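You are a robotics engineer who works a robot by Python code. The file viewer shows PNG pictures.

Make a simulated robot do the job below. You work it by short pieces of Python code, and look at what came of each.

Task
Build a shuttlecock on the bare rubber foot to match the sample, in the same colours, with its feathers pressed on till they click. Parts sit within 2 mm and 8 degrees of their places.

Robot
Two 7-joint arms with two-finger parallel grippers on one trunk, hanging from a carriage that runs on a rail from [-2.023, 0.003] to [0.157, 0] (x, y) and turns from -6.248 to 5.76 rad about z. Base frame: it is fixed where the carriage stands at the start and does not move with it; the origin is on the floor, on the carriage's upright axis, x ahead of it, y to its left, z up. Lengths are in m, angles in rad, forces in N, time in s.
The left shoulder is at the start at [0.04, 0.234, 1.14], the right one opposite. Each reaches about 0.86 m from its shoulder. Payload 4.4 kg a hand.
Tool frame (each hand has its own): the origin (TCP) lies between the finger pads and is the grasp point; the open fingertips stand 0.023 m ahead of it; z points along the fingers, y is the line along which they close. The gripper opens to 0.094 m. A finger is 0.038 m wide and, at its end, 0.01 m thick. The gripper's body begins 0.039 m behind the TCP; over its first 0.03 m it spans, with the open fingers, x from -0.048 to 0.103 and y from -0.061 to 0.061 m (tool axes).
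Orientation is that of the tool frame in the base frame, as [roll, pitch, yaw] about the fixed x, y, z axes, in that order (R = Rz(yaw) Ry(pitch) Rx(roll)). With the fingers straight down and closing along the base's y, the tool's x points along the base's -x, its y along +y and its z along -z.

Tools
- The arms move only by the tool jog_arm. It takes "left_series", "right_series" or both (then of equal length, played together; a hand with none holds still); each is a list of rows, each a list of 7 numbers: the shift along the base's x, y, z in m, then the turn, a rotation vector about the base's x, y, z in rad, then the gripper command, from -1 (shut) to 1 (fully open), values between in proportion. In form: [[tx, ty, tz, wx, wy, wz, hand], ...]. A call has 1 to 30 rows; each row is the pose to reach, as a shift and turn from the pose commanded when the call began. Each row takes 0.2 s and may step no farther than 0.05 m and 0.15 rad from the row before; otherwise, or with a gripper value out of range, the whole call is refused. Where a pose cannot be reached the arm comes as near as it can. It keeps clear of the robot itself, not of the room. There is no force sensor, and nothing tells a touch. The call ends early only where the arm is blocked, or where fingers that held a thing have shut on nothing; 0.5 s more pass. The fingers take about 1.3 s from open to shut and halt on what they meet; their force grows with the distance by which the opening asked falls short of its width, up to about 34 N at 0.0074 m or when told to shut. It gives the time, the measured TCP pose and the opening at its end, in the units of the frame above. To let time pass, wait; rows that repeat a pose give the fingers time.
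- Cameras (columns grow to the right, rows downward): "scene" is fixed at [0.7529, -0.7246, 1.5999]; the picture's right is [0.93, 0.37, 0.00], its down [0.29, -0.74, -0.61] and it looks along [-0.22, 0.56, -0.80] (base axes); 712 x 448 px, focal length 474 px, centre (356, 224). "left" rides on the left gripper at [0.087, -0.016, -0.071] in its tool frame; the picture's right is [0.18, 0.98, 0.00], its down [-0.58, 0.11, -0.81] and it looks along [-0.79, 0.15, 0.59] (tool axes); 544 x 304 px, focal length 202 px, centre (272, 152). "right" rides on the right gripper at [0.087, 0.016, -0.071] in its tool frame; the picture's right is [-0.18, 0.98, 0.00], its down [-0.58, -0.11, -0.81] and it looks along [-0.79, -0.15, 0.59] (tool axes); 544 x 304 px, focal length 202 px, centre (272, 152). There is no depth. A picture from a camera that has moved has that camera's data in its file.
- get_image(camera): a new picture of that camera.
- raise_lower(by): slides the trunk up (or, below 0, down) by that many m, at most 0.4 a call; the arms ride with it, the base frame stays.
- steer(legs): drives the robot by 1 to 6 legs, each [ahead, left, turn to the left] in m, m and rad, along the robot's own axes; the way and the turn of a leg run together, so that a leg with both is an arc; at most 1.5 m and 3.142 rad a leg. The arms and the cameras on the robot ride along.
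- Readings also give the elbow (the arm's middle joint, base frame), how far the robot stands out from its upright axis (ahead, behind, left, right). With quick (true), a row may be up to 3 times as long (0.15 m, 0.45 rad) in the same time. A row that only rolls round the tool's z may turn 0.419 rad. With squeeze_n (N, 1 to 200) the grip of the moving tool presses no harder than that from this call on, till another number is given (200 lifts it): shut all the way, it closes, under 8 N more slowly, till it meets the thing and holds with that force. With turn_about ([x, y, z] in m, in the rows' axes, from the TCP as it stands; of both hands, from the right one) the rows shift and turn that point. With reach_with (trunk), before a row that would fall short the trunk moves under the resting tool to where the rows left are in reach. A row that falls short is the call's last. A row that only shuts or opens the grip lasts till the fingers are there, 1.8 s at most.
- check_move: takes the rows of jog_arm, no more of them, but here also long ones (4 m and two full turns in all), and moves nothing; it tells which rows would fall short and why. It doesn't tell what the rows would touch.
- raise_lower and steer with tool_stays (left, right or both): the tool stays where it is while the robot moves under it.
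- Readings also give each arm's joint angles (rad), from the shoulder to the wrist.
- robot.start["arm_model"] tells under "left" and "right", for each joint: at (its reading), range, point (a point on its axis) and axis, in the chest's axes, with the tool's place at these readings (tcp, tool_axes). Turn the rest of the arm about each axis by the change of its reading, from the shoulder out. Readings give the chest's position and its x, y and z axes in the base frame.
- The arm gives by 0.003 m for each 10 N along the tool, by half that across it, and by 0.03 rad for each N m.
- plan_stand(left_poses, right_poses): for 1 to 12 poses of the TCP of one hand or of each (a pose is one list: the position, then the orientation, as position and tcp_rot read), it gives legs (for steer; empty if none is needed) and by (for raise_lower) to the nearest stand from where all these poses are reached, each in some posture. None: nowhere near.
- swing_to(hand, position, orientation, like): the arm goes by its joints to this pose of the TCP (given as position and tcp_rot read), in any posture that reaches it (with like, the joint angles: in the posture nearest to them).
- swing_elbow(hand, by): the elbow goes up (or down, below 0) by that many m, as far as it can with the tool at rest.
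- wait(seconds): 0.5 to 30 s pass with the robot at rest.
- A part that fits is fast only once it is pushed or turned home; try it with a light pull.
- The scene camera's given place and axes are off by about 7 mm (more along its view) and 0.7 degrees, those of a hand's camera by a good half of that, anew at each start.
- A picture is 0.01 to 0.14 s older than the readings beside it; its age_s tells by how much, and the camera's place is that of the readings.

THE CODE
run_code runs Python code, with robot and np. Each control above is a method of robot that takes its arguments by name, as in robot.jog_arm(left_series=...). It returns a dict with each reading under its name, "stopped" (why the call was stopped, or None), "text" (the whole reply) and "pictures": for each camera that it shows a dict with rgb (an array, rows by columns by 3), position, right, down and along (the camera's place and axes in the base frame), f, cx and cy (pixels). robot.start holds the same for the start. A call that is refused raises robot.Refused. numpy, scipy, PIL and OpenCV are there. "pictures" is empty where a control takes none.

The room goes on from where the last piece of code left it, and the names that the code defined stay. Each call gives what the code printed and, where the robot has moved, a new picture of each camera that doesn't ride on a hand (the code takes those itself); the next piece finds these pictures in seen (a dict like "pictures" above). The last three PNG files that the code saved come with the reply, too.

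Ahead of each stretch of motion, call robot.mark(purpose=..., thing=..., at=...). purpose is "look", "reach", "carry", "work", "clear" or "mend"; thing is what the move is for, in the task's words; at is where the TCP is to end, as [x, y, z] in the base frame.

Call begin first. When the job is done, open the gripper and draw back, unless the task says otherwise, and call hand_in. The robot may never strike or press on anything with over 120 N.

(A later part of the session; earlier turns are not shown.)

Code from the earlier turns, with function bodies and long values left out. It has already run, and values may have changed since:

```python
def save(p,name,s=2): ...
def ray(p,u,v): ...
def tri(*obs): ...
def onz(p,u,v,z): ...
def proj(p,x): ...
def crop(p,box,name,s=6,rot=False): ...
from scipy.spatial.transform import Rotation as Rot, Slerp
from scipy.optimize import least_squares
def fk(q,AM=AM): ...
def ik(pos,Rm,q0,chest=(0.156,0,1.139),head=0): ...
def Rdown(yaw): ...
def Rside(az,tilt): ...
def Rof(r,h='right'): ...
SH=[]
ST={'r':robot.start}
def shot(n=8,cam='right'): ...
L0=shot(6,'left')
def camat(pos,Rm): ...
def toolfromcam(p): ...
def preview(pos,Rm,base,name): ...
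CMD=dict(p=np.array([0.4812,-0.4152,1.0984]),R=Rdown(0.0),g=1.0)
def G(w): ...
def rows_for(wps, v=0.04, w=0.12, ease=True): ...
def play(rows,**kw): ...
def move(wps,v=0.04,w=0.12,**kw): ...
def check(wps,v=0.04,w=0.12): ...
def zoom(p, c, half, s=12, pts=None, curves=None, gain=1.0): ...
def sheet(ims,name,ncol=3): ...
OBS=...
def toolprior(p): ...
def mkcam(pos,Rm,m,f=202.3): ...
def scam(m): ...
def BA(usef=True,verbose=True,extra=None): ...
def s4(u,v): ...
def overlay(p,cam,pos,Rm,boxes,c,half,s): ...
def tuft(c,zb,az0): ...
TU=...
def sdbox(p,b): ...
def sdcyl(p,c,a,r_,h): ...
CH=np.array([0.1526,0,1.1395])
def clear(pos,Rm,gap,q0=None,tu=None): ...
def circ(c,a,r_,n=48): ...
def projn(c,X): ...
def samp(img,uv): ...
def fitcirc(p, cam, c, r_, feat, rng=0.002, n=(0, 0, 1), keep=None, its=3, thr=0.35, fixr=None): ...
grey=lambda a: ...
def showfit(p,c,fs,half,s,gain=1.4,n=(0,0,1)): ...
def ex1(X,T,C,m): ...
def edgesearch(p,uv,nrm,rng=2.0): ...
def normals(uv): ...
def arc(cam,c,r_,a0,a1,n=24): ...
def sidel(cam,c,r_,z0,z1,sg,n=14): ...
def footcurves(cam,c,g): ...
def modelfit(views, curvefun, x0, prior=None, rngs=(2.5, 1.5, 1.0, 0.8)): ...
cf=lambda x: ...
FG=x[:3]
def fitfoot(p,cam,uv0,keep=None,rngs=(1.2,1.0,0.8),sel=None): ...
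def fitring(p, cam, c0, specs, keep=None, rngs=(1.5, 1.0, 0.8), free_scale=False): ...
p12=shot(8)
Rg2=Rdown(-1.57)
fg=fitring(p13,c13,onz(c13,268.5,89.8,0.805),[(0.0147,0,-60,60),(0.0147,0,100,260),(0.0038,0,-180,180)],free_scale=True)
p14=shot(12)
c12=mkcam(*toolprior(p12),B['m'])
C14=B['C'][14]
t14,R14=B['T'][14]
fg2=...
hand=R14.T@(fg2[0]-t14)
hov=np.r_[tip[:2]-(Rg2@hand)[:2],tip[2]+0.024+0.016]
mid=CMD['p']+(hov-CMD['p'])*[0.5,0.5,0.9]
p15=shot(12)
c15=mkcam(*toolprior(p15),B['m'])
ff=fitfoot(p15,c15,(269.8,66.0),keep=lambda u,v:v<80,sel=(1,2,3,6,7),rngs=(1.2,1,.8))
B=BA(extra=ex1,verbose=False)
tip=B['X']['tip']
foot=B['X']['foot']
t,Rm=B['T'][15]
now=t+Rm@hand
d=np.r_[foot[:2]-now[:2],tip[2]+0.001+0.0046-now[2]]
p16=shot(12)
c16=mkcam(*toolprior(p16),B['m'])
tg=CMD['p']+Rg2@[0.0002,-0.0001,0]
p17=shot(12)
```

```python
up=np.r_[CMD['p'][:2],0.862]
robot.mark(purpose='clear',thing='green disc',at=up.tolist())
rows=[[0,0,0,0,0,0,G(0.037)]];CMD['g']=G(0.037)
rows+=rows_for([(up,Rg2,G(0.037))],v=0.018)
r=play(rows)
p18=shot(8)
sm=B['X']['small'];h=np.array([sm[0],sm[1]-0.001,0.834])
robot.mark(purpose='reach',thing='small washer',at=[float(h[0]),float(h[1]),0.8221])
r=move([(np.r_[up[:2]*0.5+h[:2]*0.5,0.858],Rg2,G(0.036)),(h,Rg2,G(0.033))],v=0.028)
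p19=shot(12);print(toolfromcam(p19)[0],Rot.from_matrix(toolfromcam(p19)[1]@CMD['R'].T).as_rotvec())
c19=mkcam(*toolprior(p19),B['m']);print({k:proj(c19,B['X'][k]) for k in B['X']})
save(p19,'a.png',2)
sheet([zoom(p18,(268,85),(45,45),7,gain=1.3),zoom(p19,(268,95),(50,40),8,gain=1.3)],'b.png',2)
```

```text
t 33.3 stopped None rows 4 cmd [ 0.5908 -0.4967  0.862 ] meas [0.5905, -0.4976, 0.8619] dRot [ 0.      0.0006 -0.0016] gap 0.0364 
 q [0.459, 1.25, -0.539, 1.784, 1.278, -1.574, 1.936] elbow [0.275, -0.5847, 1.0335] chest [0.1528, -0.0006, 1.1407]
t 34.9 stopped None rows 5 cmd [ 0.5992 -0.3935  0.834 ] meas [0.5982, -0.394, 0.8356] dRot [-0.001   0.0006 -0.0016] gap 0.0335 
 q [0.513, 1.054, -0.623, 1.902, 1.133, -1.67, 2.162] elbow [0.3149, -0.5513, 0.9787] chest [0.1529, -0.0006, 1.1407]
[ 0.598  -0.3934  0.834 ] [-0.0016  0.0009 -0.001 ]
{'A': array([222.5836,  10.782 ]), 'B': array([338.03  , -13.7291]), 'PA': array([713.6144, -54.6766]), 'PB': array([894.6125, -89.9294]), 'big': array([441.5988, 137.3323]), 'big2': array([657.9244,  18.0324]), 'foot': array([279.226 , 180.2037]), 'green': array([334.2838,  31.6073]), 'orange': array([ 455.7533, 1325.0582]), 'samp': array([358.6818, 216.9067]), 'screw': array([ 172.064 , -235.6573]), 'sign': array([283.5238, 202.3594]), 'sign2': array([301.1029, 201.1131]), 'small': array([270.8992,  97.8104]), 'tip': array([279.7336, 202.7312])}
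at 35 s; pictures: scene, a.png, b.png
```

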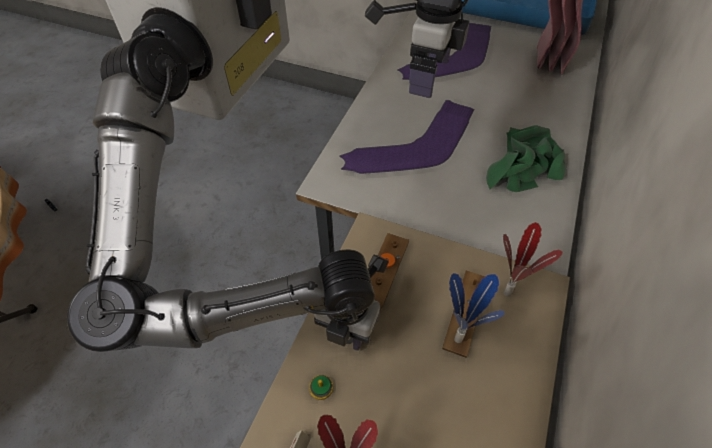

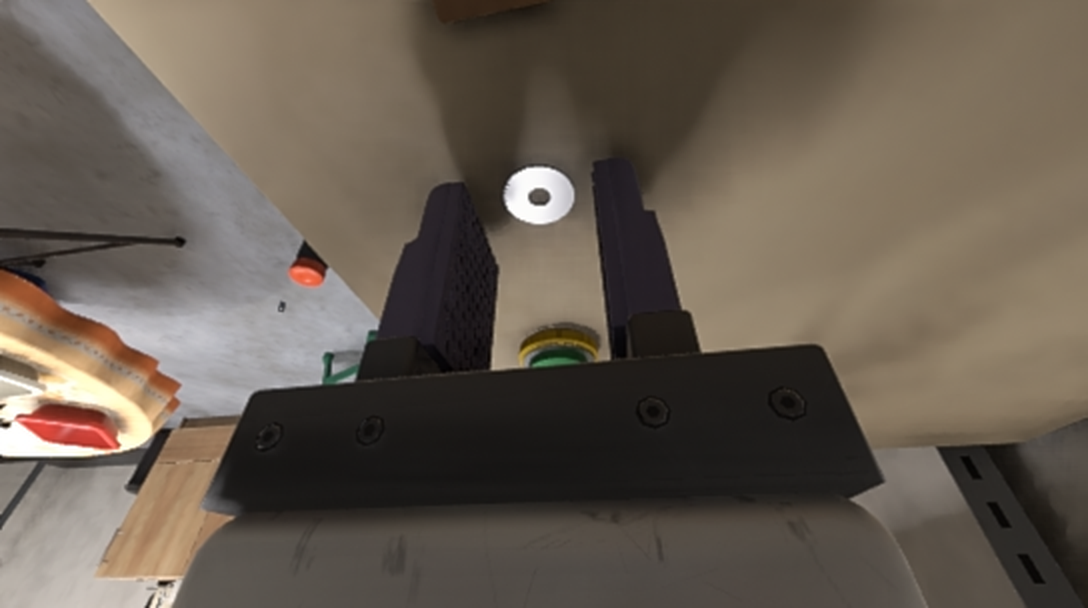

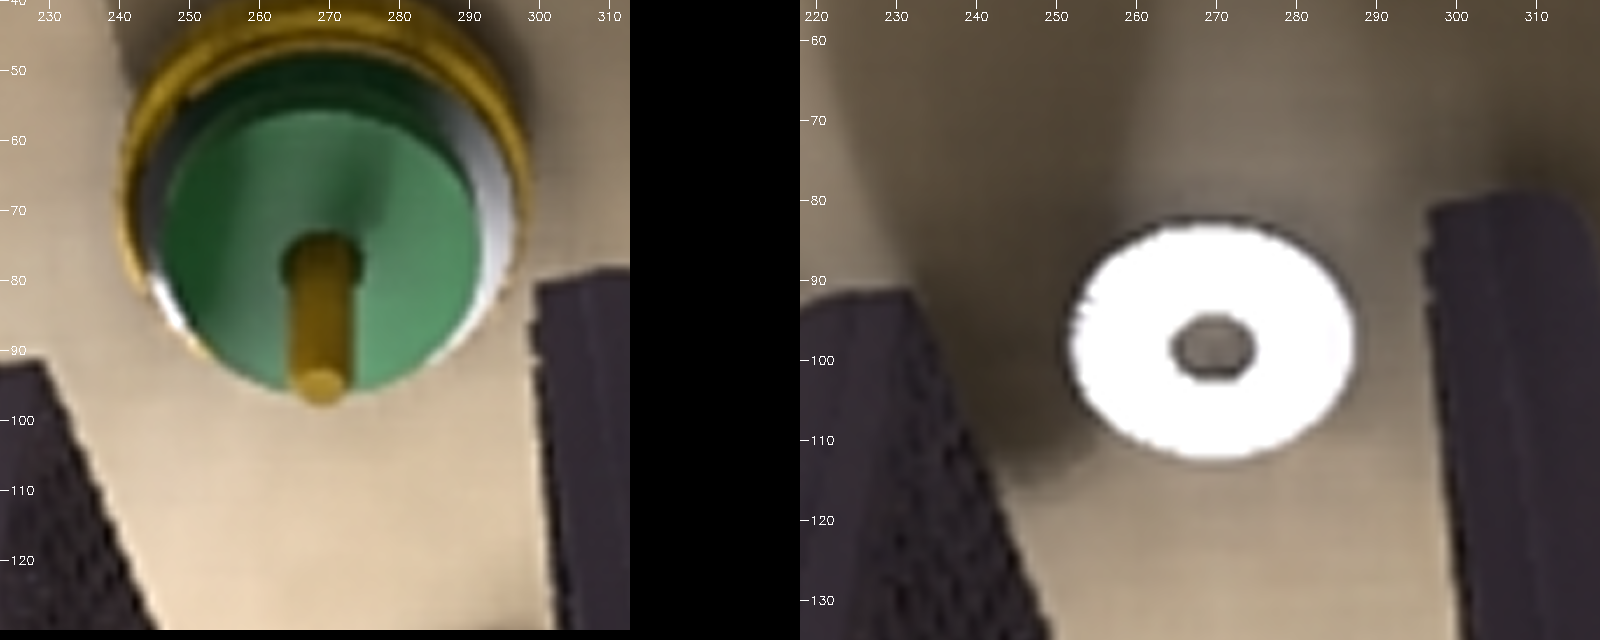

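```python
fs=fitring(p19,c19,onz(c19,269.6,98.5,B['X']['small'][2]),[(0.0112,0,-180,180),(0.0034,0,-180,180)],free_scale=True);print(fs[:3],fs[5])
t,Rm=toolprior(p19);rel=Rm.T@(fs[0]-t);print(rel)
g=CMD['p']+Rg2@[0,rel[1],0];g[2]=0.8220
robot.mark(purpose='reach',thing='small washer',at=g.tolist())
rows=rows_for([(g,Rg2,G(0.029))],v=0.006);rows.append(rows[-1][:6]+[-1.0])
r=play(rows,squeeze_n=10)
p20=shot(12);print(toolfromcam(p20)[0],Rot.from_matrix(toolfromcam(p20)[1]@CMD['R'].T).as_rotvec())
c20=mkcam(*toolprior(p20),B['m'])
sheet([zoom(p20,(268,105),(50,40),8,gain=1.3)],'a.png',1)
sheet([zoom(p,c_,(26,14),12,gain=1.6) for p,c_ in ((p19,(226,14)),(p19,(279,174)),(p20,(222,22)),(p20,(279,178)))],'b.png',2)
```

```text
(array([ 0.5982, -0.393 ,  0.8015]), array([269.5989,  98.7125]), np.float64(0.1018261772404658)) 1.0030000237030419
[0.0007 0.0001 0.0332]
t 37.0 stopped None rows 5 cmd [ 0.5993 -0.3935  0.822 ] meas [0.5992, -0.3937, 0.8234] dRot [ 0.      0.0006 -0.0016] gap 0.0215 
 q [0.517, 1.054, -0.656, 1.885, 1.126, -1.637, 2.159] elbow [0.3108, -0.5499, 0.9776] chest [0.1524, -0.0008, 1.1399]
[ 0.5997 -0.3935  0.824 ] [-0.0008 -0.0003 -0.0018]
at 37 s; pictures: scene, a.png, b.png
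```

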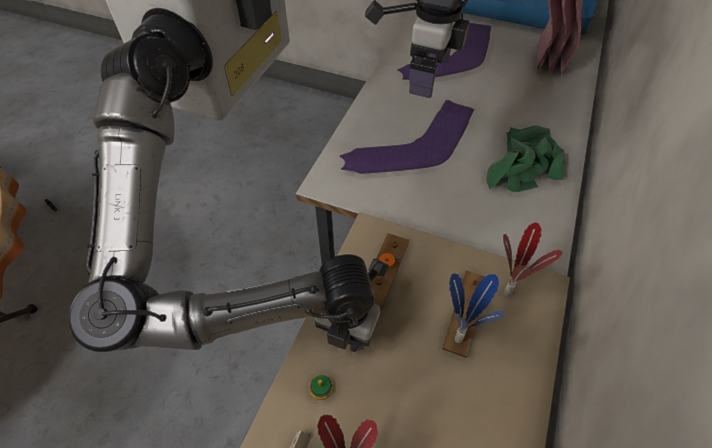

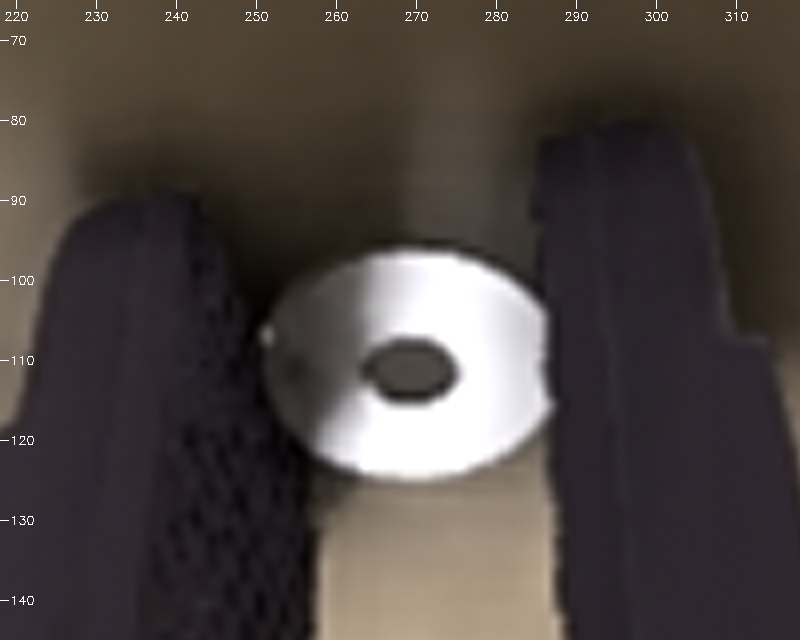

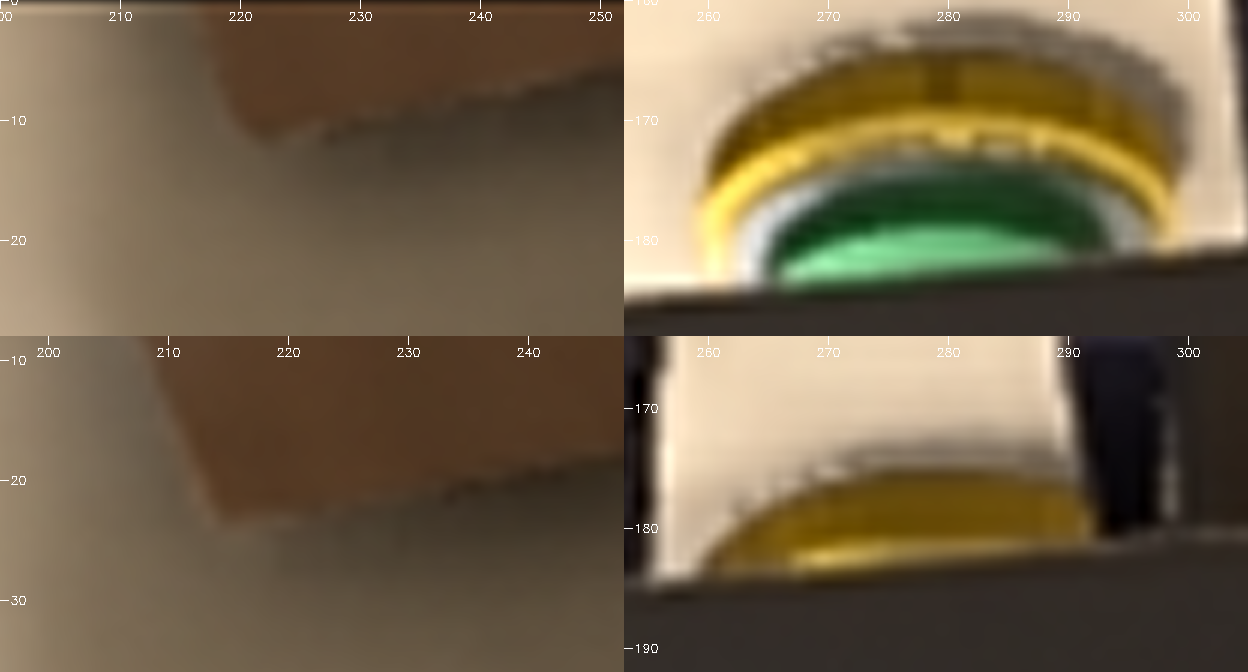

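```python
OBS[16]=dict(tip=(267.3,101.8,0.5),sign=(277.0,142.2,0.4))
OBS[17]=dict(tip=(267.4,129.2,0.4),sign=(277.2,161.4,0.4))
OBS[18]=dict(tip=(268.9,95.2,0.3))
OBS[19]=dict(small=(*fs[1],0.2),A=(220.2,12.0,0.8))
B=BA(extra=ex1,verbose=False);tip=B['X']['tip'];foot=B['X']['foot']
ct=mkcam(np.zeros(3),Rg2,B['m'])
fs2=fitring(p20,ct,onz(ct,269.3,111.5,-0.0213),[(0.0111,0,-60,60),(0.0111,0,130,230),(0.0035,0,-180,180)],free_scale=True);print(fs2[:3],fs2[5])
hand=Rg2.T@fs2[0];print('in hand',hand)
hov=np.array([0.5907,-0.4967,0.8575])+Rg2@np.r_[np.array([0.0052,-0.0001])-hand[:2],0]
robot.mark(purpose='carry',thing='small washer',at=[float(hov[0]),float(hov[1]),0.838])
mid=np.r_[CMD['p'][:2]*0.5+hov[:2]*0.5,0.860]
r=move([(CMD['p']+[0,-0.002,0.009],Rg2,-1,0.009),(mid,Rg2,-1),(hov+[0,0.008,0.005],Rg2,-1),(hov,Rg2,-1,0.008)],v=0.028)
p21=shot(12);print(toolfromcam(p21)[0],Rot.from_matrix(toolfromcam(p21)[1]@CMD['R'].T).as_rotvec())
c21=mkcam(*toolprior(p21),B['m']);print({k:proj(c21,B['X'][k]) for k in ('tip','foot','sign','sign2','samp')})
sheet([zoom(p21,(268,98),(55,58),9,gain=1.3)],'b.png',1)
```

```text
(array([ 0.0001,  0.0008, -0.0213]), array([269.3919, 111.6147]), np.float64(0.09538972602251614)) 1.008509322621378
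in hand [0.0008 0.0001 0.0213]
t 38.7 stopped None rows 7 cmd [ 0.5905 -0.4923  0.8575] meas [0.589, -0.4926, 0.8582] dRot [ 0.002   0.0006 -0.0016] gap 0.0216 
 q [0.464, 1.246, -0.557, 1.787, 1.274, -1.566, 1.946] elbow [0.276, -0.5844, 1.031] chest [0.1524, -0.0007, 1.1399]
[ 0.5887 -0.492   0.8579] [ 0.0008  0.0011 -0.001 ]
{'tip': array([270.8081, 105.1235]), 'foot': array([270.9119,  81.8363]), 'sign': array([279.1935, 143.4711]), 'sign2': array([302.5945, 140.786 ]), 'samp': array([378.9098, 162.5285])}
at 39 s; pictures: scene, b.png
```

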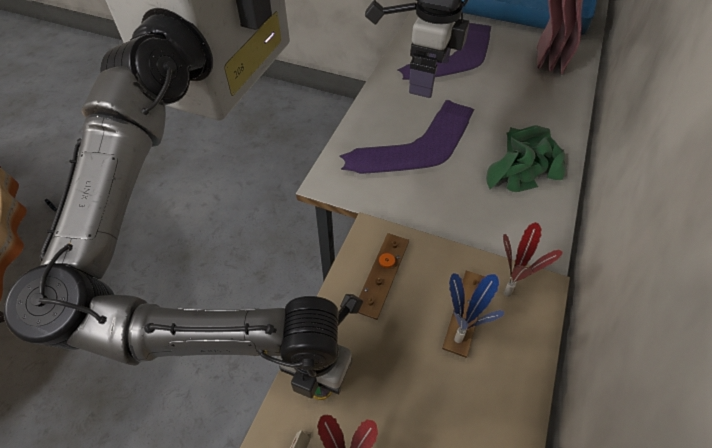

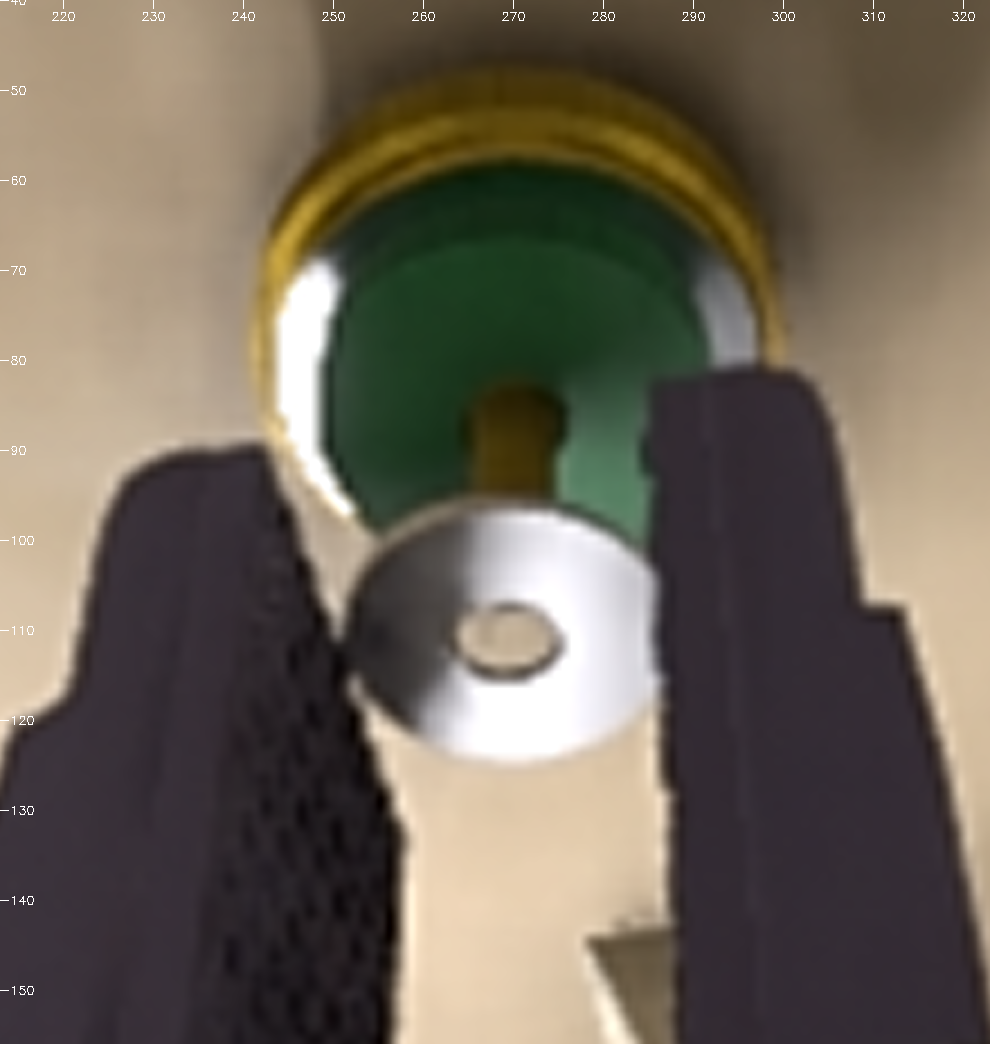

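```python
ff=fitfoot(p21,c21,(270.2,81.5),keep=lambda u,v:v<95,sel=(1,2,3),rngs=(1.2,1,.8));print(ff[:3])
ff18=fitfoot(p18,B['C'][18],proj(B['C'][18],foot),sel=(1,2,3),rngs=(1.2,1,.8));print(ff18[:3],foot)
ff16=fitfoot(p16,B['C'][16],proj(B['C'][16],foot),keep=lambda u,v:v<80,sel=(1,2,3),rngs=(1.2,1,.8));print(ff16[:3])
OBS[21]=dict(foot=(*ff[1],0.3),sign=(277.9,144.3,0.4));OBS[18]['foot']=(*ff18[1],0.3);OBS[16]['foot']=(*ff16[1],0.3)
B=BA(extra=ex1,verbose=False);tip=B['X']['tip'];foot=B['X']['foot']
t,Rm=B['T'][21];now=t+Rm@hand;print('washer',now,'pin',foot,tip,'tcp',t,proj(B['C'][21],tip))
sheet([zoom(p21,(268,85),40,9,pts=ff[3],curves=footcurves(B['C'][21],foot,FG))],'a.png',1)
```

```text
(array([ 0.5894, -0.4914,  0.8076]), array([270.3504,  81.8997]), np.float64(0.10980758732989858))
(array([ 0.5898, -0.4916,  0.8076]), array([269.1216,  72.8723]), np.float64(0.10253931558822685)) [ 0.5898 -0.4914  0.8076]
(array([ 0.5899, -0.4915,  0.8076]), array([267.6907,  77.9675]), np.float64(0.09785666232309018))
washer [ 0.5893 -0.4916  0.8366] pin [ 0.5897 -0.4913  0.8077] [ 0.5897 -0.4912  0.8315] tcp [ 0.5893 -0.4924  0.8579] [269.9853 105.3406]
at 39 s; pictures: a.png
```

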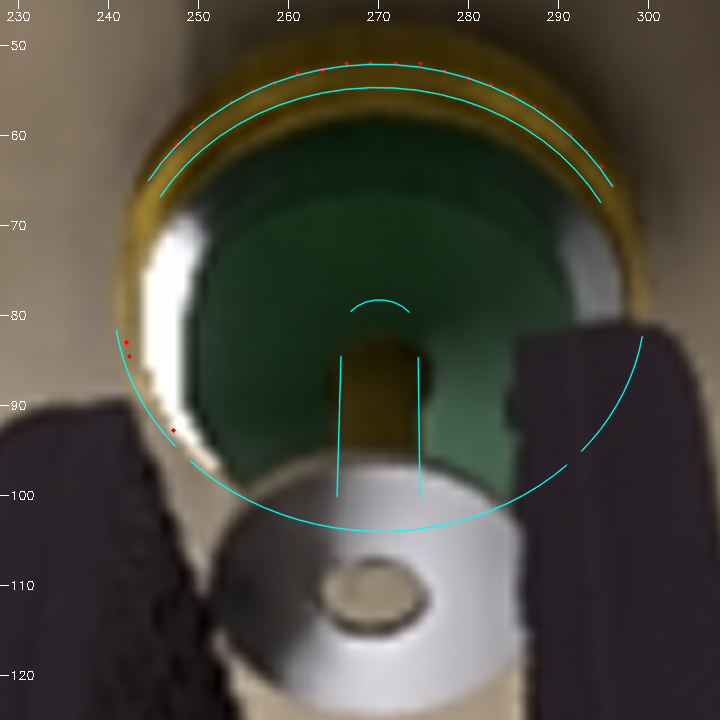

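```python
tg=CMD['p']+[0.0004,0.0004,0];tg[2]=0.8373
robot.mark(purpose='carry',thing='small washer',at=tg.tolist())
r=move([(np.r_[tg[:2],CMD['p'][2]-0.003],Rg2,-1,0.003),(np.r_[tg[:2],CMD['p'][2]-0.008],Rg2,-1,0.003),(tg,Rg2,-1)],v=0.007)
p22=shot(12);print(toolfromcam(p22)[0])
sheet([zoom(p22,(268,110),(55,55),9,gain=1.3)],'b.png',1)
S22=shot(10,'scene');L22=shot(8,'left')
sheet([zoom(S22,(515,270),(70,55),8,gain=1.5)],'a.png',1)
```

```text
t 40.3 stopped None rows 6 cmd [ 0.5909 -0.4919  0.8373] meas [0.5908, -0.4916, 0.8372] dRot [ 0.      0.0006 -0.0016] gap 0.0214 
 q [0.443, 1.223, -0.571, 1.763, 1.244, -1.534, 1.939] elbow [0.2779, -0.58, 1.0219] chest [0.1524, -0.0007, 1.1399]
[ 0.5907 -0.4921  0.8377]
at 40 s; pictures: scene, b.png, a.png
```

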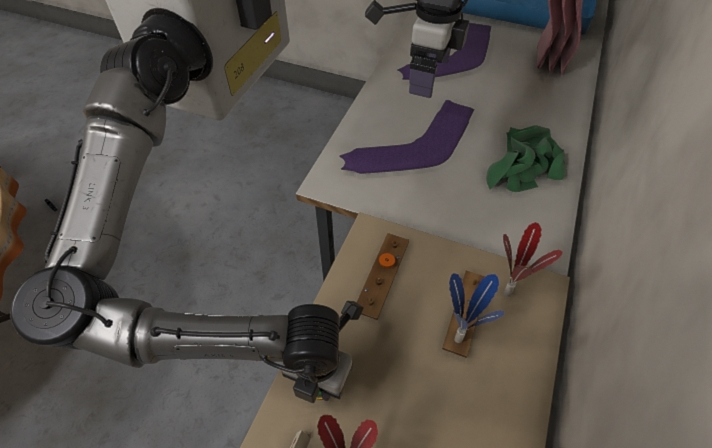

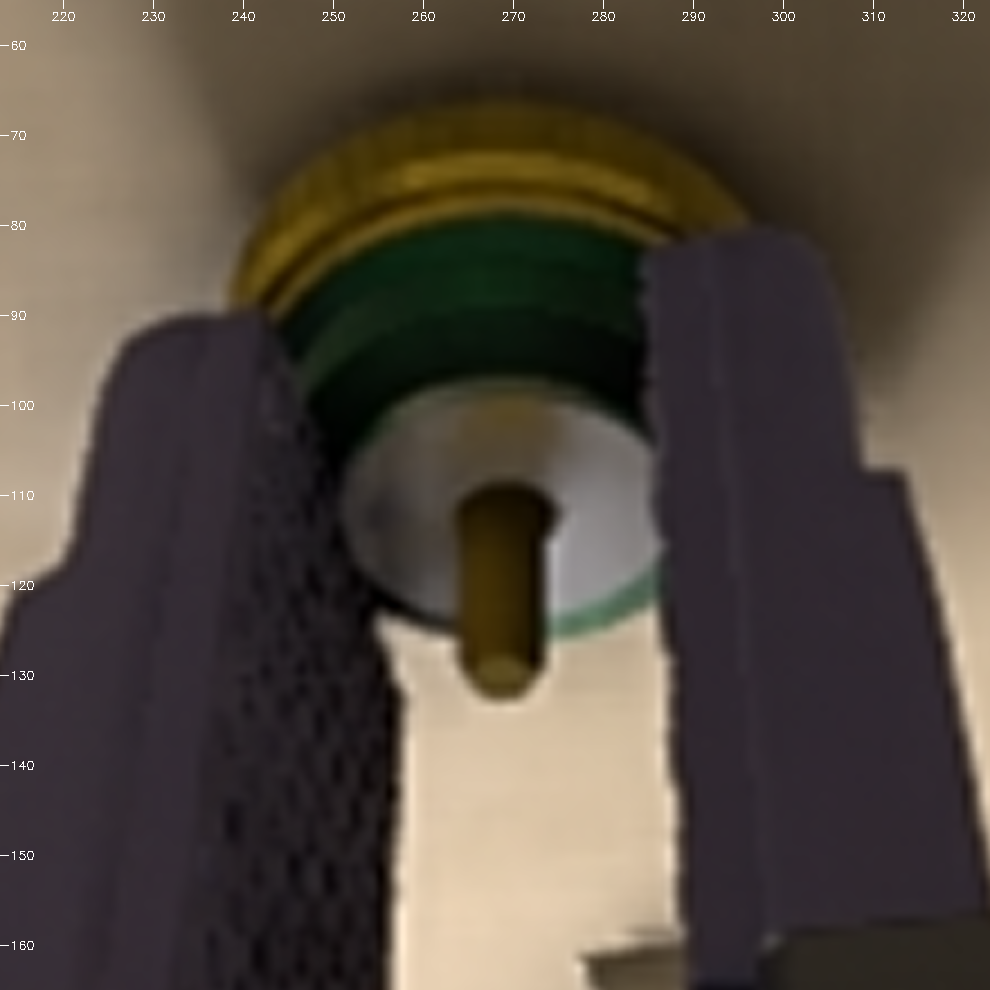

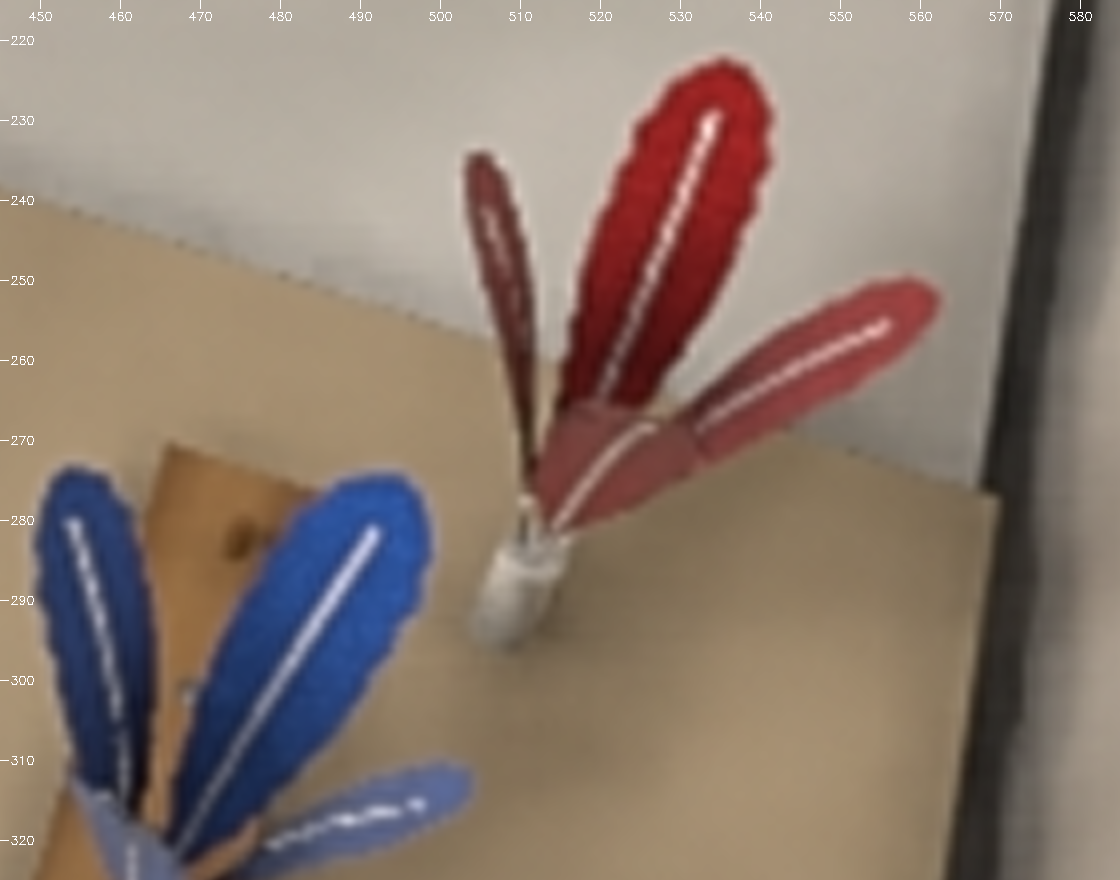

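```python
SC=B['C']['S']
print('plate end',onz(SC,465.7,270.6,0.8077),'peg',onz(SC,474,284,0.8077),onz(SC,475.3,281,0.82))
print('red',onz(SC,507.6,293.0,0.800),onz(SC,511.5,284.2,0.836))
print('blue',onz(SC,458,339.5,0.8077))
print('white table corner',tri((SC,297,194),(B['C'][0],438,63)))
# fit red feather azimuth from tips
tips=[(562.5,251.5),(536,222.4),(504.8,234),(529,268)]
def ft(x): return np.concatenate([proj(SC,[x[0]+x[3]*np.cos(x[4]+k*np.pi/2),x[1]+x[3]*np.sin(x[4]+k*np.pi/2),x[2]])-tips[k] for k in range(4)]+[(x[:2]-[0.8445,-0.197])*1000])
s=least_squares(ft,[0.8445,-0.197,0.96,0.048,0.07]);print(s.x,s.fun)
tips=[(375.5,421),(321.5,415.7)]
def ft(x): return np.concatenate([proj(SC,[0.681+0.047*np.cos(x[1]+k*np.pi/2),-0.597+0.047*np.sin(x[1]+k*np.pi/2),x[0]])-tips[k] for k in range(2)])
s=least_squares(ft,[0.975,1.0]);print(s.x,s.fun)
RED=np.array([0.8445,-0.197,0.800])
qn=np.array(ST['r']['right_joint angles'])
for az in (-0.5,-0.7):
  for seed in ([0.9,0.5,-0.7,1.3,-0.3,1.4,1.9],[0.9,0.5,-0.7,1.3,2.5,1.4,1.9],[0.9,0.5,-0.7,1.3,-0.3,-1.4,-1.4],[0.9,0.5,-0.7,1.3,2.5,-1.4,-1.4]):
    Rs=Rside(az,0.38);q,e,pts=ik(RED+[0,0,0.031],Rs,np.array(seed),chest=CH);print(az,q,round(e,4),pts[3],pts[5])
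    q2,e,pts=ik([0.59,-0.49,0.846],Rside(az-0.5,0.38),q,chest=CH);print('   place',q2,round(e,4),pts[3],pts[5])
```

```text
plate end [ 0.7589 -0.1824  0.8077] peg [ 0.7807 -0.2058  0.8077] [ 0.7809 -0.2066  0.82  ]
red [ 0.8445 -0.1968  0.8   ] [ 0.8432 -0.1994  0.836 ]
blue [ 0.7803 -0.3265  0.8077]
white table corner (array([ 0.4235, -0.2122,  0.9226]), [0.0006, 0.0006])
[ 0.8449 -0.1971  0.9627  0.0468  0.0256] [ 0.1604  0.2185  0.5513 -0.3743 -1.0611  1.4531 -0.1935 -1.5175  0.3979
 -0.0761]
[0.986 1.044] [-0.8548  0.7759 -0.6605 -0.6897]
-0.5 [ 0.5355  0.0212 -0.3579  1.3488  2.4139  1.0649  0.9834] 0.0 [ 0.409  -0.2314  0.8323] [ 0.7125 -0.1248  0.8909]
   place [-0.0409  0.2649  0.2024  2.0687  2.5327  1.2634  0.8506] 0.0 [ 0.2085 -0.3385  0.7788] [ 0.5087 -0.3633  0.906 ]
-0.5 [ 0.7903  0.3399 -0.9844  1.3489  2.7867  1.3067  1.4098] 0.0 [ 0.4618 -0.3347  0.8973] [ 0.7124 -0.1248  0.891 ]
   place [ 0.0785  1.0081 -0.4654  2.0686  2.8623  1.6486  1.6202] 0.0 [ 0.2371 -0.5436  0.9307] [ 0.5087 -0.3633  0.9059]
-0.5 [ 0.8121  0.3532 -1.0259  1.3491 -0.3305 -1.3162 -1.7045] 0.0 [ 0.4654 -0.3388  0.9032] [ 0.7124 -0.1249  0.891 ]
   place [ 0.3909  1.1836 -0.9125  2.0688 -0.1347 -1.701  -1.2714] 0.0 [ 0.2729 -0.5718  0.9949] [ 0.5087 -0.3634  0.906 ]
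-0.5 [ 1.2405  0.4242 -1.7665  1.3491  0.0948 -1.3713 -1.2366] 0.0 [ 0.5254 -0.3606  1.019 ] [ 0.7125 -0.1249  0.8911]
   place [ 1.151   1.2406 -1.828   2.0687  0.0482 -1.7141 -0.9675] 0.0 [ 0.3263 -0.5788  1.0711] [ 0.5087 -0.3634  0.906 ]
-0.7 [ 0.5487 -0.2276 -0.0606  1.2401  2.0395  1.0231  1.0029] 0.0 [ 0.4093 -0.1481  0.8449] [ 0.7295 -0.1     0.8909]
   place [ 0.1052 -0.0273  0.3697  2.008   2.2684  1.1856  0.7324] 0.0 [ 0.261  -0.2355  0.77  ] [ 0.5355 -0.3497  0.906 ]
-0.7 [ 0.7983  0.2412 -0.9299  1.2402  2.7025  1.4533  1.4599] 0.0 [ 0.4704 -0.2995  0.8949] [ 0.7294 -0.1     0.891 ]
   place [ 0.1914  0.9507 -0.5336  2.0078  2.8623  1.8461  1.6593] 0.0 [ 0.2629 -0.5299  0.9183] [ 0.5355 -0.3497  0.906 ]
-0.7 [ 0.8311  0.2634 -0.9985  1.2405 -0.3872 -1.4713 -1.6406] 0.0 [ 0.4761 -0.3065  0.9037] [ 0.7294 -0.1001  0.891 ]
   place [ 0.3173  1.0444 -0.7304  2.008  -0.1743 -1.8758 -1.3486] 0.0 [ 0.2791 -0.5477  0.9509] [ 0.5355 -0.3498  0.906 ]
-0.7 [ 1.3232  0.3199 -1.9096  1.2404  0.2872 -1.4992 -1.0972] 0.0 [ 0.5437 -0.3242  1.04  ] [ 0.7294 -0.1001  0.8911]
   place [ 1.3032  1.1519 -1.9786  2.008   0.2456 -1.8573 -0.8217] 0.0 [ 0.3615 -0.5648  1.0803] [ 0.5355 -0.3498  0.906 ]
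at 40 s; pictures: none, as the robot has not moved
```

```python
print('sock',tri((SC,447,100.5),(L0,414,82)),tri((SC,473.5,109),(L0,389.5,105.5)))
print('cloth',tri((SC,489,188),(L0,283.5,118.5)),tri((SC,527,157),(L0,316,138)))
for uv in [(487,185),(515,190),(565,178),(540,128)]:print(onz(SC,*uv,0.77))
def tuft2(c,zb,az0):
    pts=[]
    for k in range(4):
        a=az0+k*np.pi/2
        for t in np.linspace(0,1,15):
            rr=0.003+0.033*t+0.012*t*t;z=zb+0.036+0.127*t;w=np.interp(t,[0,.1,.5,.75,.92,1],[0,0,.012,.013,.009,.002])
            for s_ in (-1,0,1):pts.append([c[0]+rr*np.cos(a)-s_*w*np.sin(a),c[1]+rr*np.sin(a)+s_*w*np.cos(a),z,0.001])
    return np.array(pts)
def ball(c,r_):return np.array([[*c,r_]])
OB=dict(blue=TU['blue'],samp=TU['samp'],red=tuft2(RED,0.8,0.04),peg=np.array([[0.781,-0.206,z,0.003] for z in (0.81,0.815,0.821)]))
for az in (-0.75,-0.9,-1.0,-1.1):
  for th,zt in ((0.28,0.837),(0.35,0.833)):
    Rs=Rside(az,th);pos=np.r_[RED[:2]-0.009*np.array([np.cos(az),np.sin(az)]),zt]
    seed=np.array([0.9,0.3,-1.1,1.2,-0.3,-1.5,-1.6])
    q,e,pts=ik(pos,Rs,seed,chest=CH);print(az,th,q,pts[3],pts[5],clear(pos,Rs,0.04,q,OB)[0])
for az in (-0.05,-0.2,-0.5,-1.05):
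    q2,e,pts=ik([0.585,-0.49,0.848],Rside(az,0.33),np.array([0.3,1.1,-0.8,2.0,-0.2,-0.8,-1.4]),chest=CH);print('   place',az,q2,round(e,4),pts[3],pts[5])
```

```text
sock (array([0.5831, 0.3481, 0.7782]), [0.0003, 0.0003]) (array([0.6578, 0.3376, 0.7786]), [0.0009, 0.0009])
cloth (array([0.7553, 0.0734, 0.7791]), [0.001, 0.001]) (array([0.8174, 0.1947, 0.7848]), [0.0049, 0.0049])
[0.7496 0.0911 0.77  ]
[0.813  0.0994 0.77  ]
[0.9155 0.1805 0.77  ]
[0.8343 0.3379 0.77  ]
-0.75 0.28 [ 0.8857  0.2691 -1.1401  1.2251 -0.4046 -1.5623 -1.525 ] [ 0.4862 -0.3066  0.9164] [ 0.724  -0.0848  0.8817] {'blue': ('cam', 0.0824), 'samp': ('fore', 0.2988), 'red': ('cam', -0.0001), 'peg': ('body', 0.0103)}
-0.75 0.35 [ 0.8826  0.269  -1.1122  1.2318 -0.3461 -1.5561 -1.5507] [ 0.486  -0.3069  0.9162] [ 0.7265 -0.0871  0.8885] {'blue': ('cam', 0.0766), 'samp': ('fore', 0.2972), 'red': ('cam', -0.0044), 'peg': ('body', 0.0107)}
-0.9 0.28 [ 0.9102  0.1938 -1.1221  1.1036 -0.4138 -1.6595 -1.4819] [ 0.4953 -0.2789  0.9214] [ 0.7421 -0.068   0.8817] {'blue': ('f1', 0.0881), 'samp': ('fore', 0.3166), 'red': ('cam', 0.004), 'peg': ('body', 0.018)}
-0.9 0.35 [ 0.9062  0.195  -1.0922  1.1135 -0.3616 -1.6511 -1.5017] [ 0.4949 -0.2797  0.921 ] [ 0.7443 -0.0708  0.8885] {'blue': ('cam', 0.0832), 'samp': ('fore', 0.3149), 'red': ('cam', -0.0025), 'peg': ('body', 0.0182)}
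-1.0 0.28 [ 0.9312  0.1411 -1.1093  1.0073 -0.4149 -1.7137 -1.4479] [ 0.5015 -0.2594  0.9271] [ 0.7555 -0.0584  0.8817] {'blue': ('f1', 0.0881), 'samp': ('fore', 0.3287), 'red': ('cam', 0.0071), 'peg': ('f1', 0.0213)}
-1.0 0.35 [ 0.9269  0.1437 -1.0783  1.0202 -0.3666 -1.7044 -1.4643] [ 0.501  -0.2608  0.9265] [ 0.7574 -0.0614  0.8885] {'blue': ('cam', 0.0875), 'samp': ('fore', 0.3266), 'red': ('cam', -0.0002), 'peg': ('f1', 0.0213)}
-1.1 0.28 [ 0.9572  0.0852 -1.096   0.8951 -0.4107 -1.7577 -1.4085] [ 0.5078 -0.2385  0.935 ] [ 0.7697 -0.0502  0.8817] {'blue': ('f1', 0.0885), 'samp': ('fore', 0.341), 'red': ('cam', 0.0067), 'peg': ('f1', 0.0237)}
-1.1 0.35 [ 0.9525  0.0897 -1.064   0.912  -0.3664 -1.7478 -1.4221] [ 0.5073 -0.2407  0.9343] [ 0.7713 -0.0534  0.8885] {'blue': ('f1', 0.0911), 'samp': ('fore', 0.3386), 'red': ('cam', 0.0035), 'peg': ('f1', 0.0237)}
   place -0.05 [ 0.1486  1.5532 -0.9259  2.0481 -0.7512 -0.6855 -0.9176] 0.0 [ 0.2159 -0.6084  1.1111] [ 0.4319 -0.4823  0.9005]
   place -0.2 [ 0.1386  1.5124 -0.8927  2.0883 -0.5756 -0.8414 -1.0528] 0.0 [ 0.2184 -0.6068  1.0965] [ 0.4348 -0.4596  0.9005]
   place -0.5 [ 0.1432  1.3909 -0.8191  2.1304 -0.3624 -1.1728 -1.2188] 0.0 [ 0.2265 -0.5987  1.054 ] [ 0.4505 -0.4165  0.9004]
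   place -1.05 [ 0.2343  1.1013 -0.7121  2.0643 -0.251  -1.7498 -1.3611] 0.0 [ 0.2592 -0.5591  0.9625] [ 0.5087 -0.3571  0.9004]
at 40 s; pictures: none, as the robot has not moved
```

```python
AZ,TH=-1.05,0.30
Rs=Rside(AZ,TH);fw_=np.array([np.cos(AZ),np.sin(AZ),0])
pre=np.r_[RED[:2],0.846]-0.075*fw_
up=np.r_[CMD['p'][:2],0.866]
qa,_,_=ik(up,Rg2,qn,chest=CH)
qb,e,pts=ik(pre,Rs,np.array([1.0,0.2,-1.25,1.0,-0.3,-1.7,-1.4]),chest=CH);print(qa,qb,e,pts[3])
HP=np.array([[x,y,z] for x in(-.019,.019) for y in(-.04,.04) for z in (.023,)]+[[-.048,0,-.05],[.1,.017,-.06]]+[[x,y,-.039] for x in(-.026,.026) for y in(-.055,.055)])
path=[]
for t in np.linspace(0,1,15)[1:]:
    q=qa+(qb-qa)*t;p_,R_,pts=fk(q);p_=p_+CH
    p_=p_+np.sin(np.pi*t)*np.array([-0.075,0.0,0.025])
    if t==1:p_,R_=pre,Rs
    path.append((p_,R_,G(0.03+0.02*t)))
    o=clear(p_,R_,0.05,q,OB)
    print(round(t,2),p_,R_[:,2],'low',round((p_+HP@R_.T)[:,2].min(),3),'wrist',o[2][5],{k:v for k,v in o[0].items() if v[1]<0.08})
rows=rows_for([(up,Rg2,G(0.03),0.018)]+path,v=0.045,w=0.145);print(len(rows))
print(robot.check_move(right_series=rows_for([(up,Rg2,G(0.03))]+path,v=0.06,w=0.18))['text'])
```

```text
[ 0.4744  1.2502 -0.5492  1.7934  1.2822 -1.5829  1.9488] [ 0.9742  0.0796 -1.2347  1.0555 -0.2999 -1.9051 -1.3787] 8.949553009593632e-07 [ 0.5091 -0.2348  0.937 ]
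0.07 [ 0.5904 -0.4859  0.8458] [-0.0051 -0.0536 -0.9985] low 0.821 wrist [ 0.5913 -0.4773  1.0076] {'samp': ('box', 0.0485)}
0.14 [ 0.5912 -0.4759  0.8275] [-0.0097 -0.1123 -0.9936] low 0.8 wrist [ 0.5928 -0.4578  0.9885] {'samp': ('wrist', 0.0657)}
0.21 [ 0.5939 -0.4622  0.8113] [-0.0117 -0.1759 -0.9843] low 0.781 wrist [ 0.5959 -0.4338  0.9708] {}
0.29 [ 0.5994 -0.4451  0.7977] [-0.0087 -0.2442 -0.9697] low 0.765 wrist [ 0.6009 -0.4057  0.9548] {}
0.36 [ 0.6082 -0.4249  0.7868] [ 0.0013 -0.3164 -0.9486] low 0.751 wrist [ 0.608  -0.3737  0.9405] {}
0.43 [ 0.6205 -0.4018  0.7789] [ 0.0202 -0.3913 -0.9201] low 0.741 wrist [ 0.6174 -0.3384  0.928 ] {'blue': ('wrist', 0.0693)}
0.5 [ 0.6366 -0.376   0.7743] [ 0.0491 -0.4672 -0.8828] low 0.734 wrist [ 0.6288 -0.3003  0.9173] {'blue': ('wrist', 0.0466)}
0.57 [ 0.6563 -0.3477  0.7732] [ 0.0887 -0.5421 -0.8356] low 0.73 wrist [ 0.642  -0.2598  0.9085] {'blue': ('wrist', 0.0484)}
0.64 [ 0.6791 -0.317   0.7756] [ 0.1388 -0.6135 -0.7774] low 0.73 wrist [ 0.6567 -0.2176  0.9016] {'blue': ('body', 0.0499), 'peg': ('box', 0.0743)}
0.71 [ 0.7044 -0.2841  0.7819] [ 0.1983 -0.6787 -0.7071] low 0.736 wrist [ 0.6723 -0.1741  0.8965] {'blue': ('f2', 0.0411), 'red': ('wrist', 0.076), 'peg': ('box', 0.0453)}
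0.79 [ 0.7311 -0.249   0.7921] [ 0.2652 -0.7351 -0.6239] low 0.748 wrist [ 0.6882 -0.1299  0.8931] {'blue': ('f2', 0.0407), 'red': ('body', 0.0647), 'peg': ('body', 0.0012)}
0.86 [ 0.7581 -0.2119  0.8062] [ 0.3364 -0.7802 -0.5274] low 0.766 wrist [ 0.7036 -0.0855  0.8916] {'blue': ('cam', 0.0751), 'red': ('body', 0.0407), 'peg': ('f2', -0.0051)}
0.93 [ 0.784  -0.1728  0.8242] [ 0.4079 -0.8119 -0.4177] low 0.79 wrist [ 0.7179 -0.0413  0.8918] {'red': ('f2', 0.0155), 'peg': ('f1', 0.0074)}
1.0 [ 0.8072 -0.1319  0.846 ] [ 0.4753 -0.8287 -0.2955] low 0.815 wrist [0.7301 0.0023 0.8938] {'red': ('f1', 0.0412), 'peg': ('f1', 0.0361)}
29
right hand would fall short: row 20, 21, 22, 23 (row 20: the arm would meet the robot's body; short by 0.008 m and 1.414 rad; another posture of the arm reaches the last pose; with reach_with the robot looks for a place from which the rows are in reach)
at 40 s; pictures: scene
```

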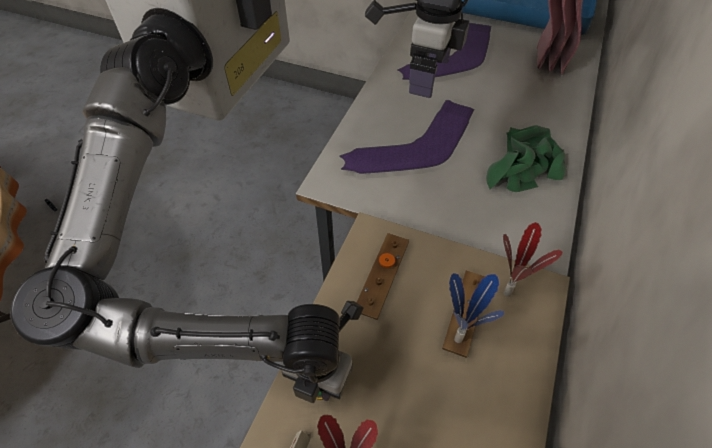

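```python
from scipy.interpolate import CubicSpline
def mkpath(AZ,TH,back=0.06,zp=0.843,n=14):
    Rs=Rside(AZ,TH);f_=np.array([np.cos(AZ),np.sin(AZ),0]);pre=np.r_[RED[:2],zp]-back*f_
    cs=CubicSpline([0,0.25,0.55,0.8,1],[up,[0.605,-0.40,0.895],[0.655,-0.245,0.90],[0.735,-0.145,0.882],pre])
    out=[]
    for t in np.linspace(0,1,n+1)[1:]:
        spin=(1-t)*(np.pi/2-(AZ+2*np.pi))   # about tool z
        R0=Rside(AZ,np.pi/2+(TH-np.pi/2)*t)
        out.append((cs(t),R0@Rot.from_rotvec([0,0,-spin]).as_matrix(),G(0.03+0.02*t)))
    return out
path=mkpath(-1.05,0.30);q=qa
print(Rot.from_matrix(path[0][1]@Rg2.T).as_rotvec())
for p_,R_,g_ in path:
    q,e,pts=ik(p_,R_,q,chest=CH);o=clear(p_,R_,0.05,q,OB)
    print(p_,q,'low',round((p_+HP@R_.T)[:,2].min(),3),'elb',pts[3],{k:v for k,v in o[0].items() if v[1]<0.06})
for az in (-1.05,-0.95,-0.85):
    pa=mkpath(az,0.30);f_=np.array([np.cos(az),np.sin(az),0])
    rows=rows_for([(up,Rg2,G(0.03))]+pa+[(np.r_[RED[:2],0.836]-0.01*f_,pa[-1][1],0)],v=0.06,w=0.17)
    print(az,len(rows),robot.check_move(right_series=rows)['text'])
```

```text
[-0.0842 -0.0346  0.2606]
[ 0.5933 -0.4724  0.877 ] [ 0.5168  1.2413 -0.5871  1.8819  1.1946 -1.6107  1.784 ] low 0.851 elb [ 0.2832 -0.5831  1.0328] {}
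[ 0.5968 -0.4469  0.8857] [ 0.576   1.2077 -0.6423  1.9644  1.0959 -1.6654  1.6219] low 0.86 elb [ 0.2956 -0.5778  1.0269] {}
[ 0.6018 -0.4166  0.8924] [ 0.65    1.1505 -0.718   2.0334  0.9916 -1.7424  1.4567] low 0.863 elb [ 0.3152 -0.5679  1.0172] {}
[ 0.6087 -0.3827  0.8971] [ 0.7345  1.0734 -0.8153  2.0817  0.8876 -1.8319  1.2851] low 0.863 elb [ 0.3417 -0.5526  1.0064] {}
[ 0.6176 -0.3463  0.9001] [ 0.8253  0.9815 -0.9319  2.1027  0.79   -1.922   1.1063] low 0.861 elb [ 0.3735 -0.5317  0.9979] {}
[ 0.629  -0.3086  0.9013] [ 0.9184  0.8797 -1.0617  2.0918  0.7056 -2.0016  0.921 ] low 0.859 elb [ 0.4082 -0.5055  0.994 ] {}
[ 0.6432 -0.2709  0.901 ] [ 1.1153  0.7953 -1.3293  2.0471  0.7166 -2.0071  0.806 ] low 0.857 elb [ 0.4508 -0.4805  1.0214] {}
[ 0.6605 -0.2342  0.8994] [ 1.2654  0.6779 -1.5385  1.969   0.7382 -2.0071  0.6621] low 0.856 elb [ 0.4897 -0.4449  1.0469] {}
[ 0.681  -0.2001  0.8962] [ 1.3543  0.5478 -1.6763  1.8609  0.7483 -2.0071  0.4698] low 0.849 elb [ 0.5199 -0.4029  1.0641] {}
[ 0.7042 -0.1708  0.8912] [ 1.4032  0.4223 -1.773   1.7286  0.7434 -1.9998  0.2357] low 0.842 elb [ 0.5407 -0.36    1.0742] {}
[ 0.7297 -0.1484  0.8838] [ 1.4394  0.3052 -1.8697  1.5778  0.7416 -1.9692 -0.0172] low 0.836 elb [ 0.5544 -0.3184  1.0824] {'red': ('f2', 0.0523)}
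[ 0.7569 -0.1352  0.8736] [ 1.4586  0.1996 -1.9681  1.4126  0.7384 -1.9187 -0.2858] low 0.831 elb [ 0.5616 -0.2804  1.0857] {'red': ('f2', 0.0389)}
[ 0.7854 -0.1333  0.8602] [ 1.456   0.1086 -2.0695  1.234   0.7305 -1.85   -0.5662] low 0.825 elb [ 0.5636 -0.2477  1.0817] {'red': ('f2', 0.0342), 'peg': ('f1', 0.0453)}
[ 0.8146 -0.145   0.843 ] [ 1.4259  0.0346 -2.1732  1.0365  0.7148 -1.7618 -0.8549] low 0.812 elb [ 0.5612 -0.2216  1.0678] {'red': ('f1', 0.0302), 'peg': ('f1', 0.0244)}
-1.05 26 right hand would fall short: row 22, 23, 24, 25, 26 (row 22: the arm would meet the robot's body; short by 0.004 m and 1.484 rad; another posture of the arm reaches the last pose; with reach_with the robot looks for a place from which the rows are in reach)
-0.95 26 right hand would fall short: row 21, 22, 23, 24, 25, 26 (row 21: the arm would meet the robot's body; short by 0.005 m and 1.536 rad; another posture of the arm reaches the last pose; with reach_with the robot looks for a place from which the rows are in reach)
-0.85 27 right hand would fall short: row 22, 23, 24, 25, 26, 27 (row 22: the arm would meet the robot's body; short by 0.004 m and 1.431 rad; another posture of the arm reaches the last pose; with reach_with the robot looks for a place from which the rows are in reach)
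at 40 s; pictures: scene
```

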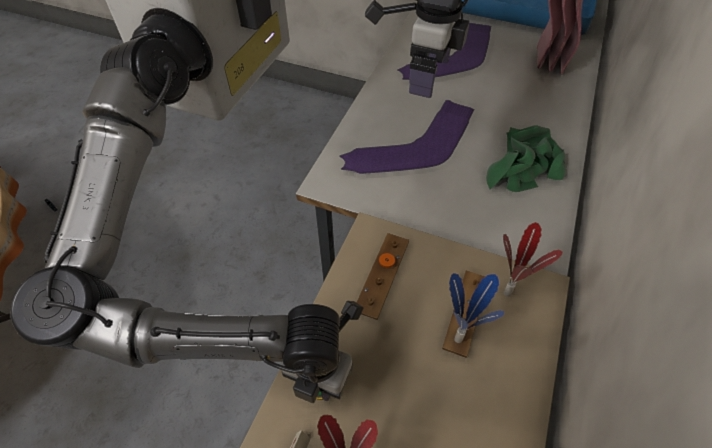

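```python
def pose(p_,R_): return [*map(float,p_),*map(float,Rot.from_matrix(R_).as_euler('xyz'))]
for az in (-1.05,-0.9,-0.75):
    f_=np.array([np.cos(az),np.sin(az),0]);R_=Rside(az,0.3)
    print(az,robot.plan_stand(right_poses=[pose(np.r_[RED[:2],0.843]-0.06*f_,R_),pose(np.r_[RED[:2],0.836]-0.01*f_,R_),pose([0.58,-0.49,0.85],Rside(-0.1,0.3))])['text'])
az=-1.05;pa=mkpath(az,0.30);f_=np.array([np.cos(az),np.sin(az),0])
rows=rows_for([(up,Rg2,G(0.03))]+pa+[(np.r_[RED[:2],0.836]-0.01*f_,pa[-1][1],0)],v=0.06,w=0.17)
print([np.round(CMD['p']+x[:3],3) for x in rows[19:]])
Lr=[[0,0.2*min(1,(i+1)/10),0,0,0,0,1] for i in range(len(rows))]
print(robot.check_move(right_series=rows,left_series=Lr)['text'])
for az in (-0.75,-0.6,-0.4):
    pa=mkpath(az,0.30);f_=np.array([np.cos(az),np.sin(az),0])
    rows=rows_for([(up,Rg2,G(0.03))]+pa+[(np.r_[RED[:2],0.836]-0.01*f_,pa[-1][1],0)],v=0.06,w=0.19)
    print(az,len(rows),robot.check_move(right_series=rows)['text'])
```

```text
-1.05 legs: [[0.0, 0.0, 0.262]]
by: -0.1
-0.9 legs: [[0.0, 0.0, 0.262]]
by: -0.1
-0.75 legs: []
by: -0.2
[array([ 0.737, -0.145,  0.881]), array([ 0.753, -0.137,  0.875]), array([ 0.77 , -0.134,  0.868]), array([ 0.786, -0.134,  0.86 ]), array([ 0.804, -0.141,  0.849]), array([ 0.825, -0.163,  0.84 ]), array([ 0.84 , -0.188,  0.836])]
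right hand would fall short: row 22, 23, 24, 25, 26 (row 22: the arm would meet the robot's body; short by 0.004 m and 1.484 rad; another posture of the arm reaches the last pose; with reach_with the robot looks for a place from which the rows are in reach)
-0.75 25 right hand would fall short: row 19, 20, 21, 22, 23, 24, 25 (row 19: the arm would meet the robot's body; short by 0.005 m and 1.536 rad; another posture of the arm reaches the last pose; with reach_with the robot looks for a place from which the rows are in reach)
-0.6 25 right hand would fall short: row 19, 20, 21, 22, 23, 24, 25 (row 19: the arm would meet the robot's body; short by 0.005 m and 1.431 rad; another posture of the arm reaches the last pose; with reach_with the robot looks for a place from which the rows are in reach)
-0.4 26 right hand would fall short: row 19, 20, 21, 22, 23, 24, 25, 26 (row 19: the arm would meet the robot's body; short by 0.005 m and 1.414 rad; another posture of the arm reaches the last pose; with reach_with the robot looks for a place from which the rows are in reach)
at 40 s; pictures: scene
```

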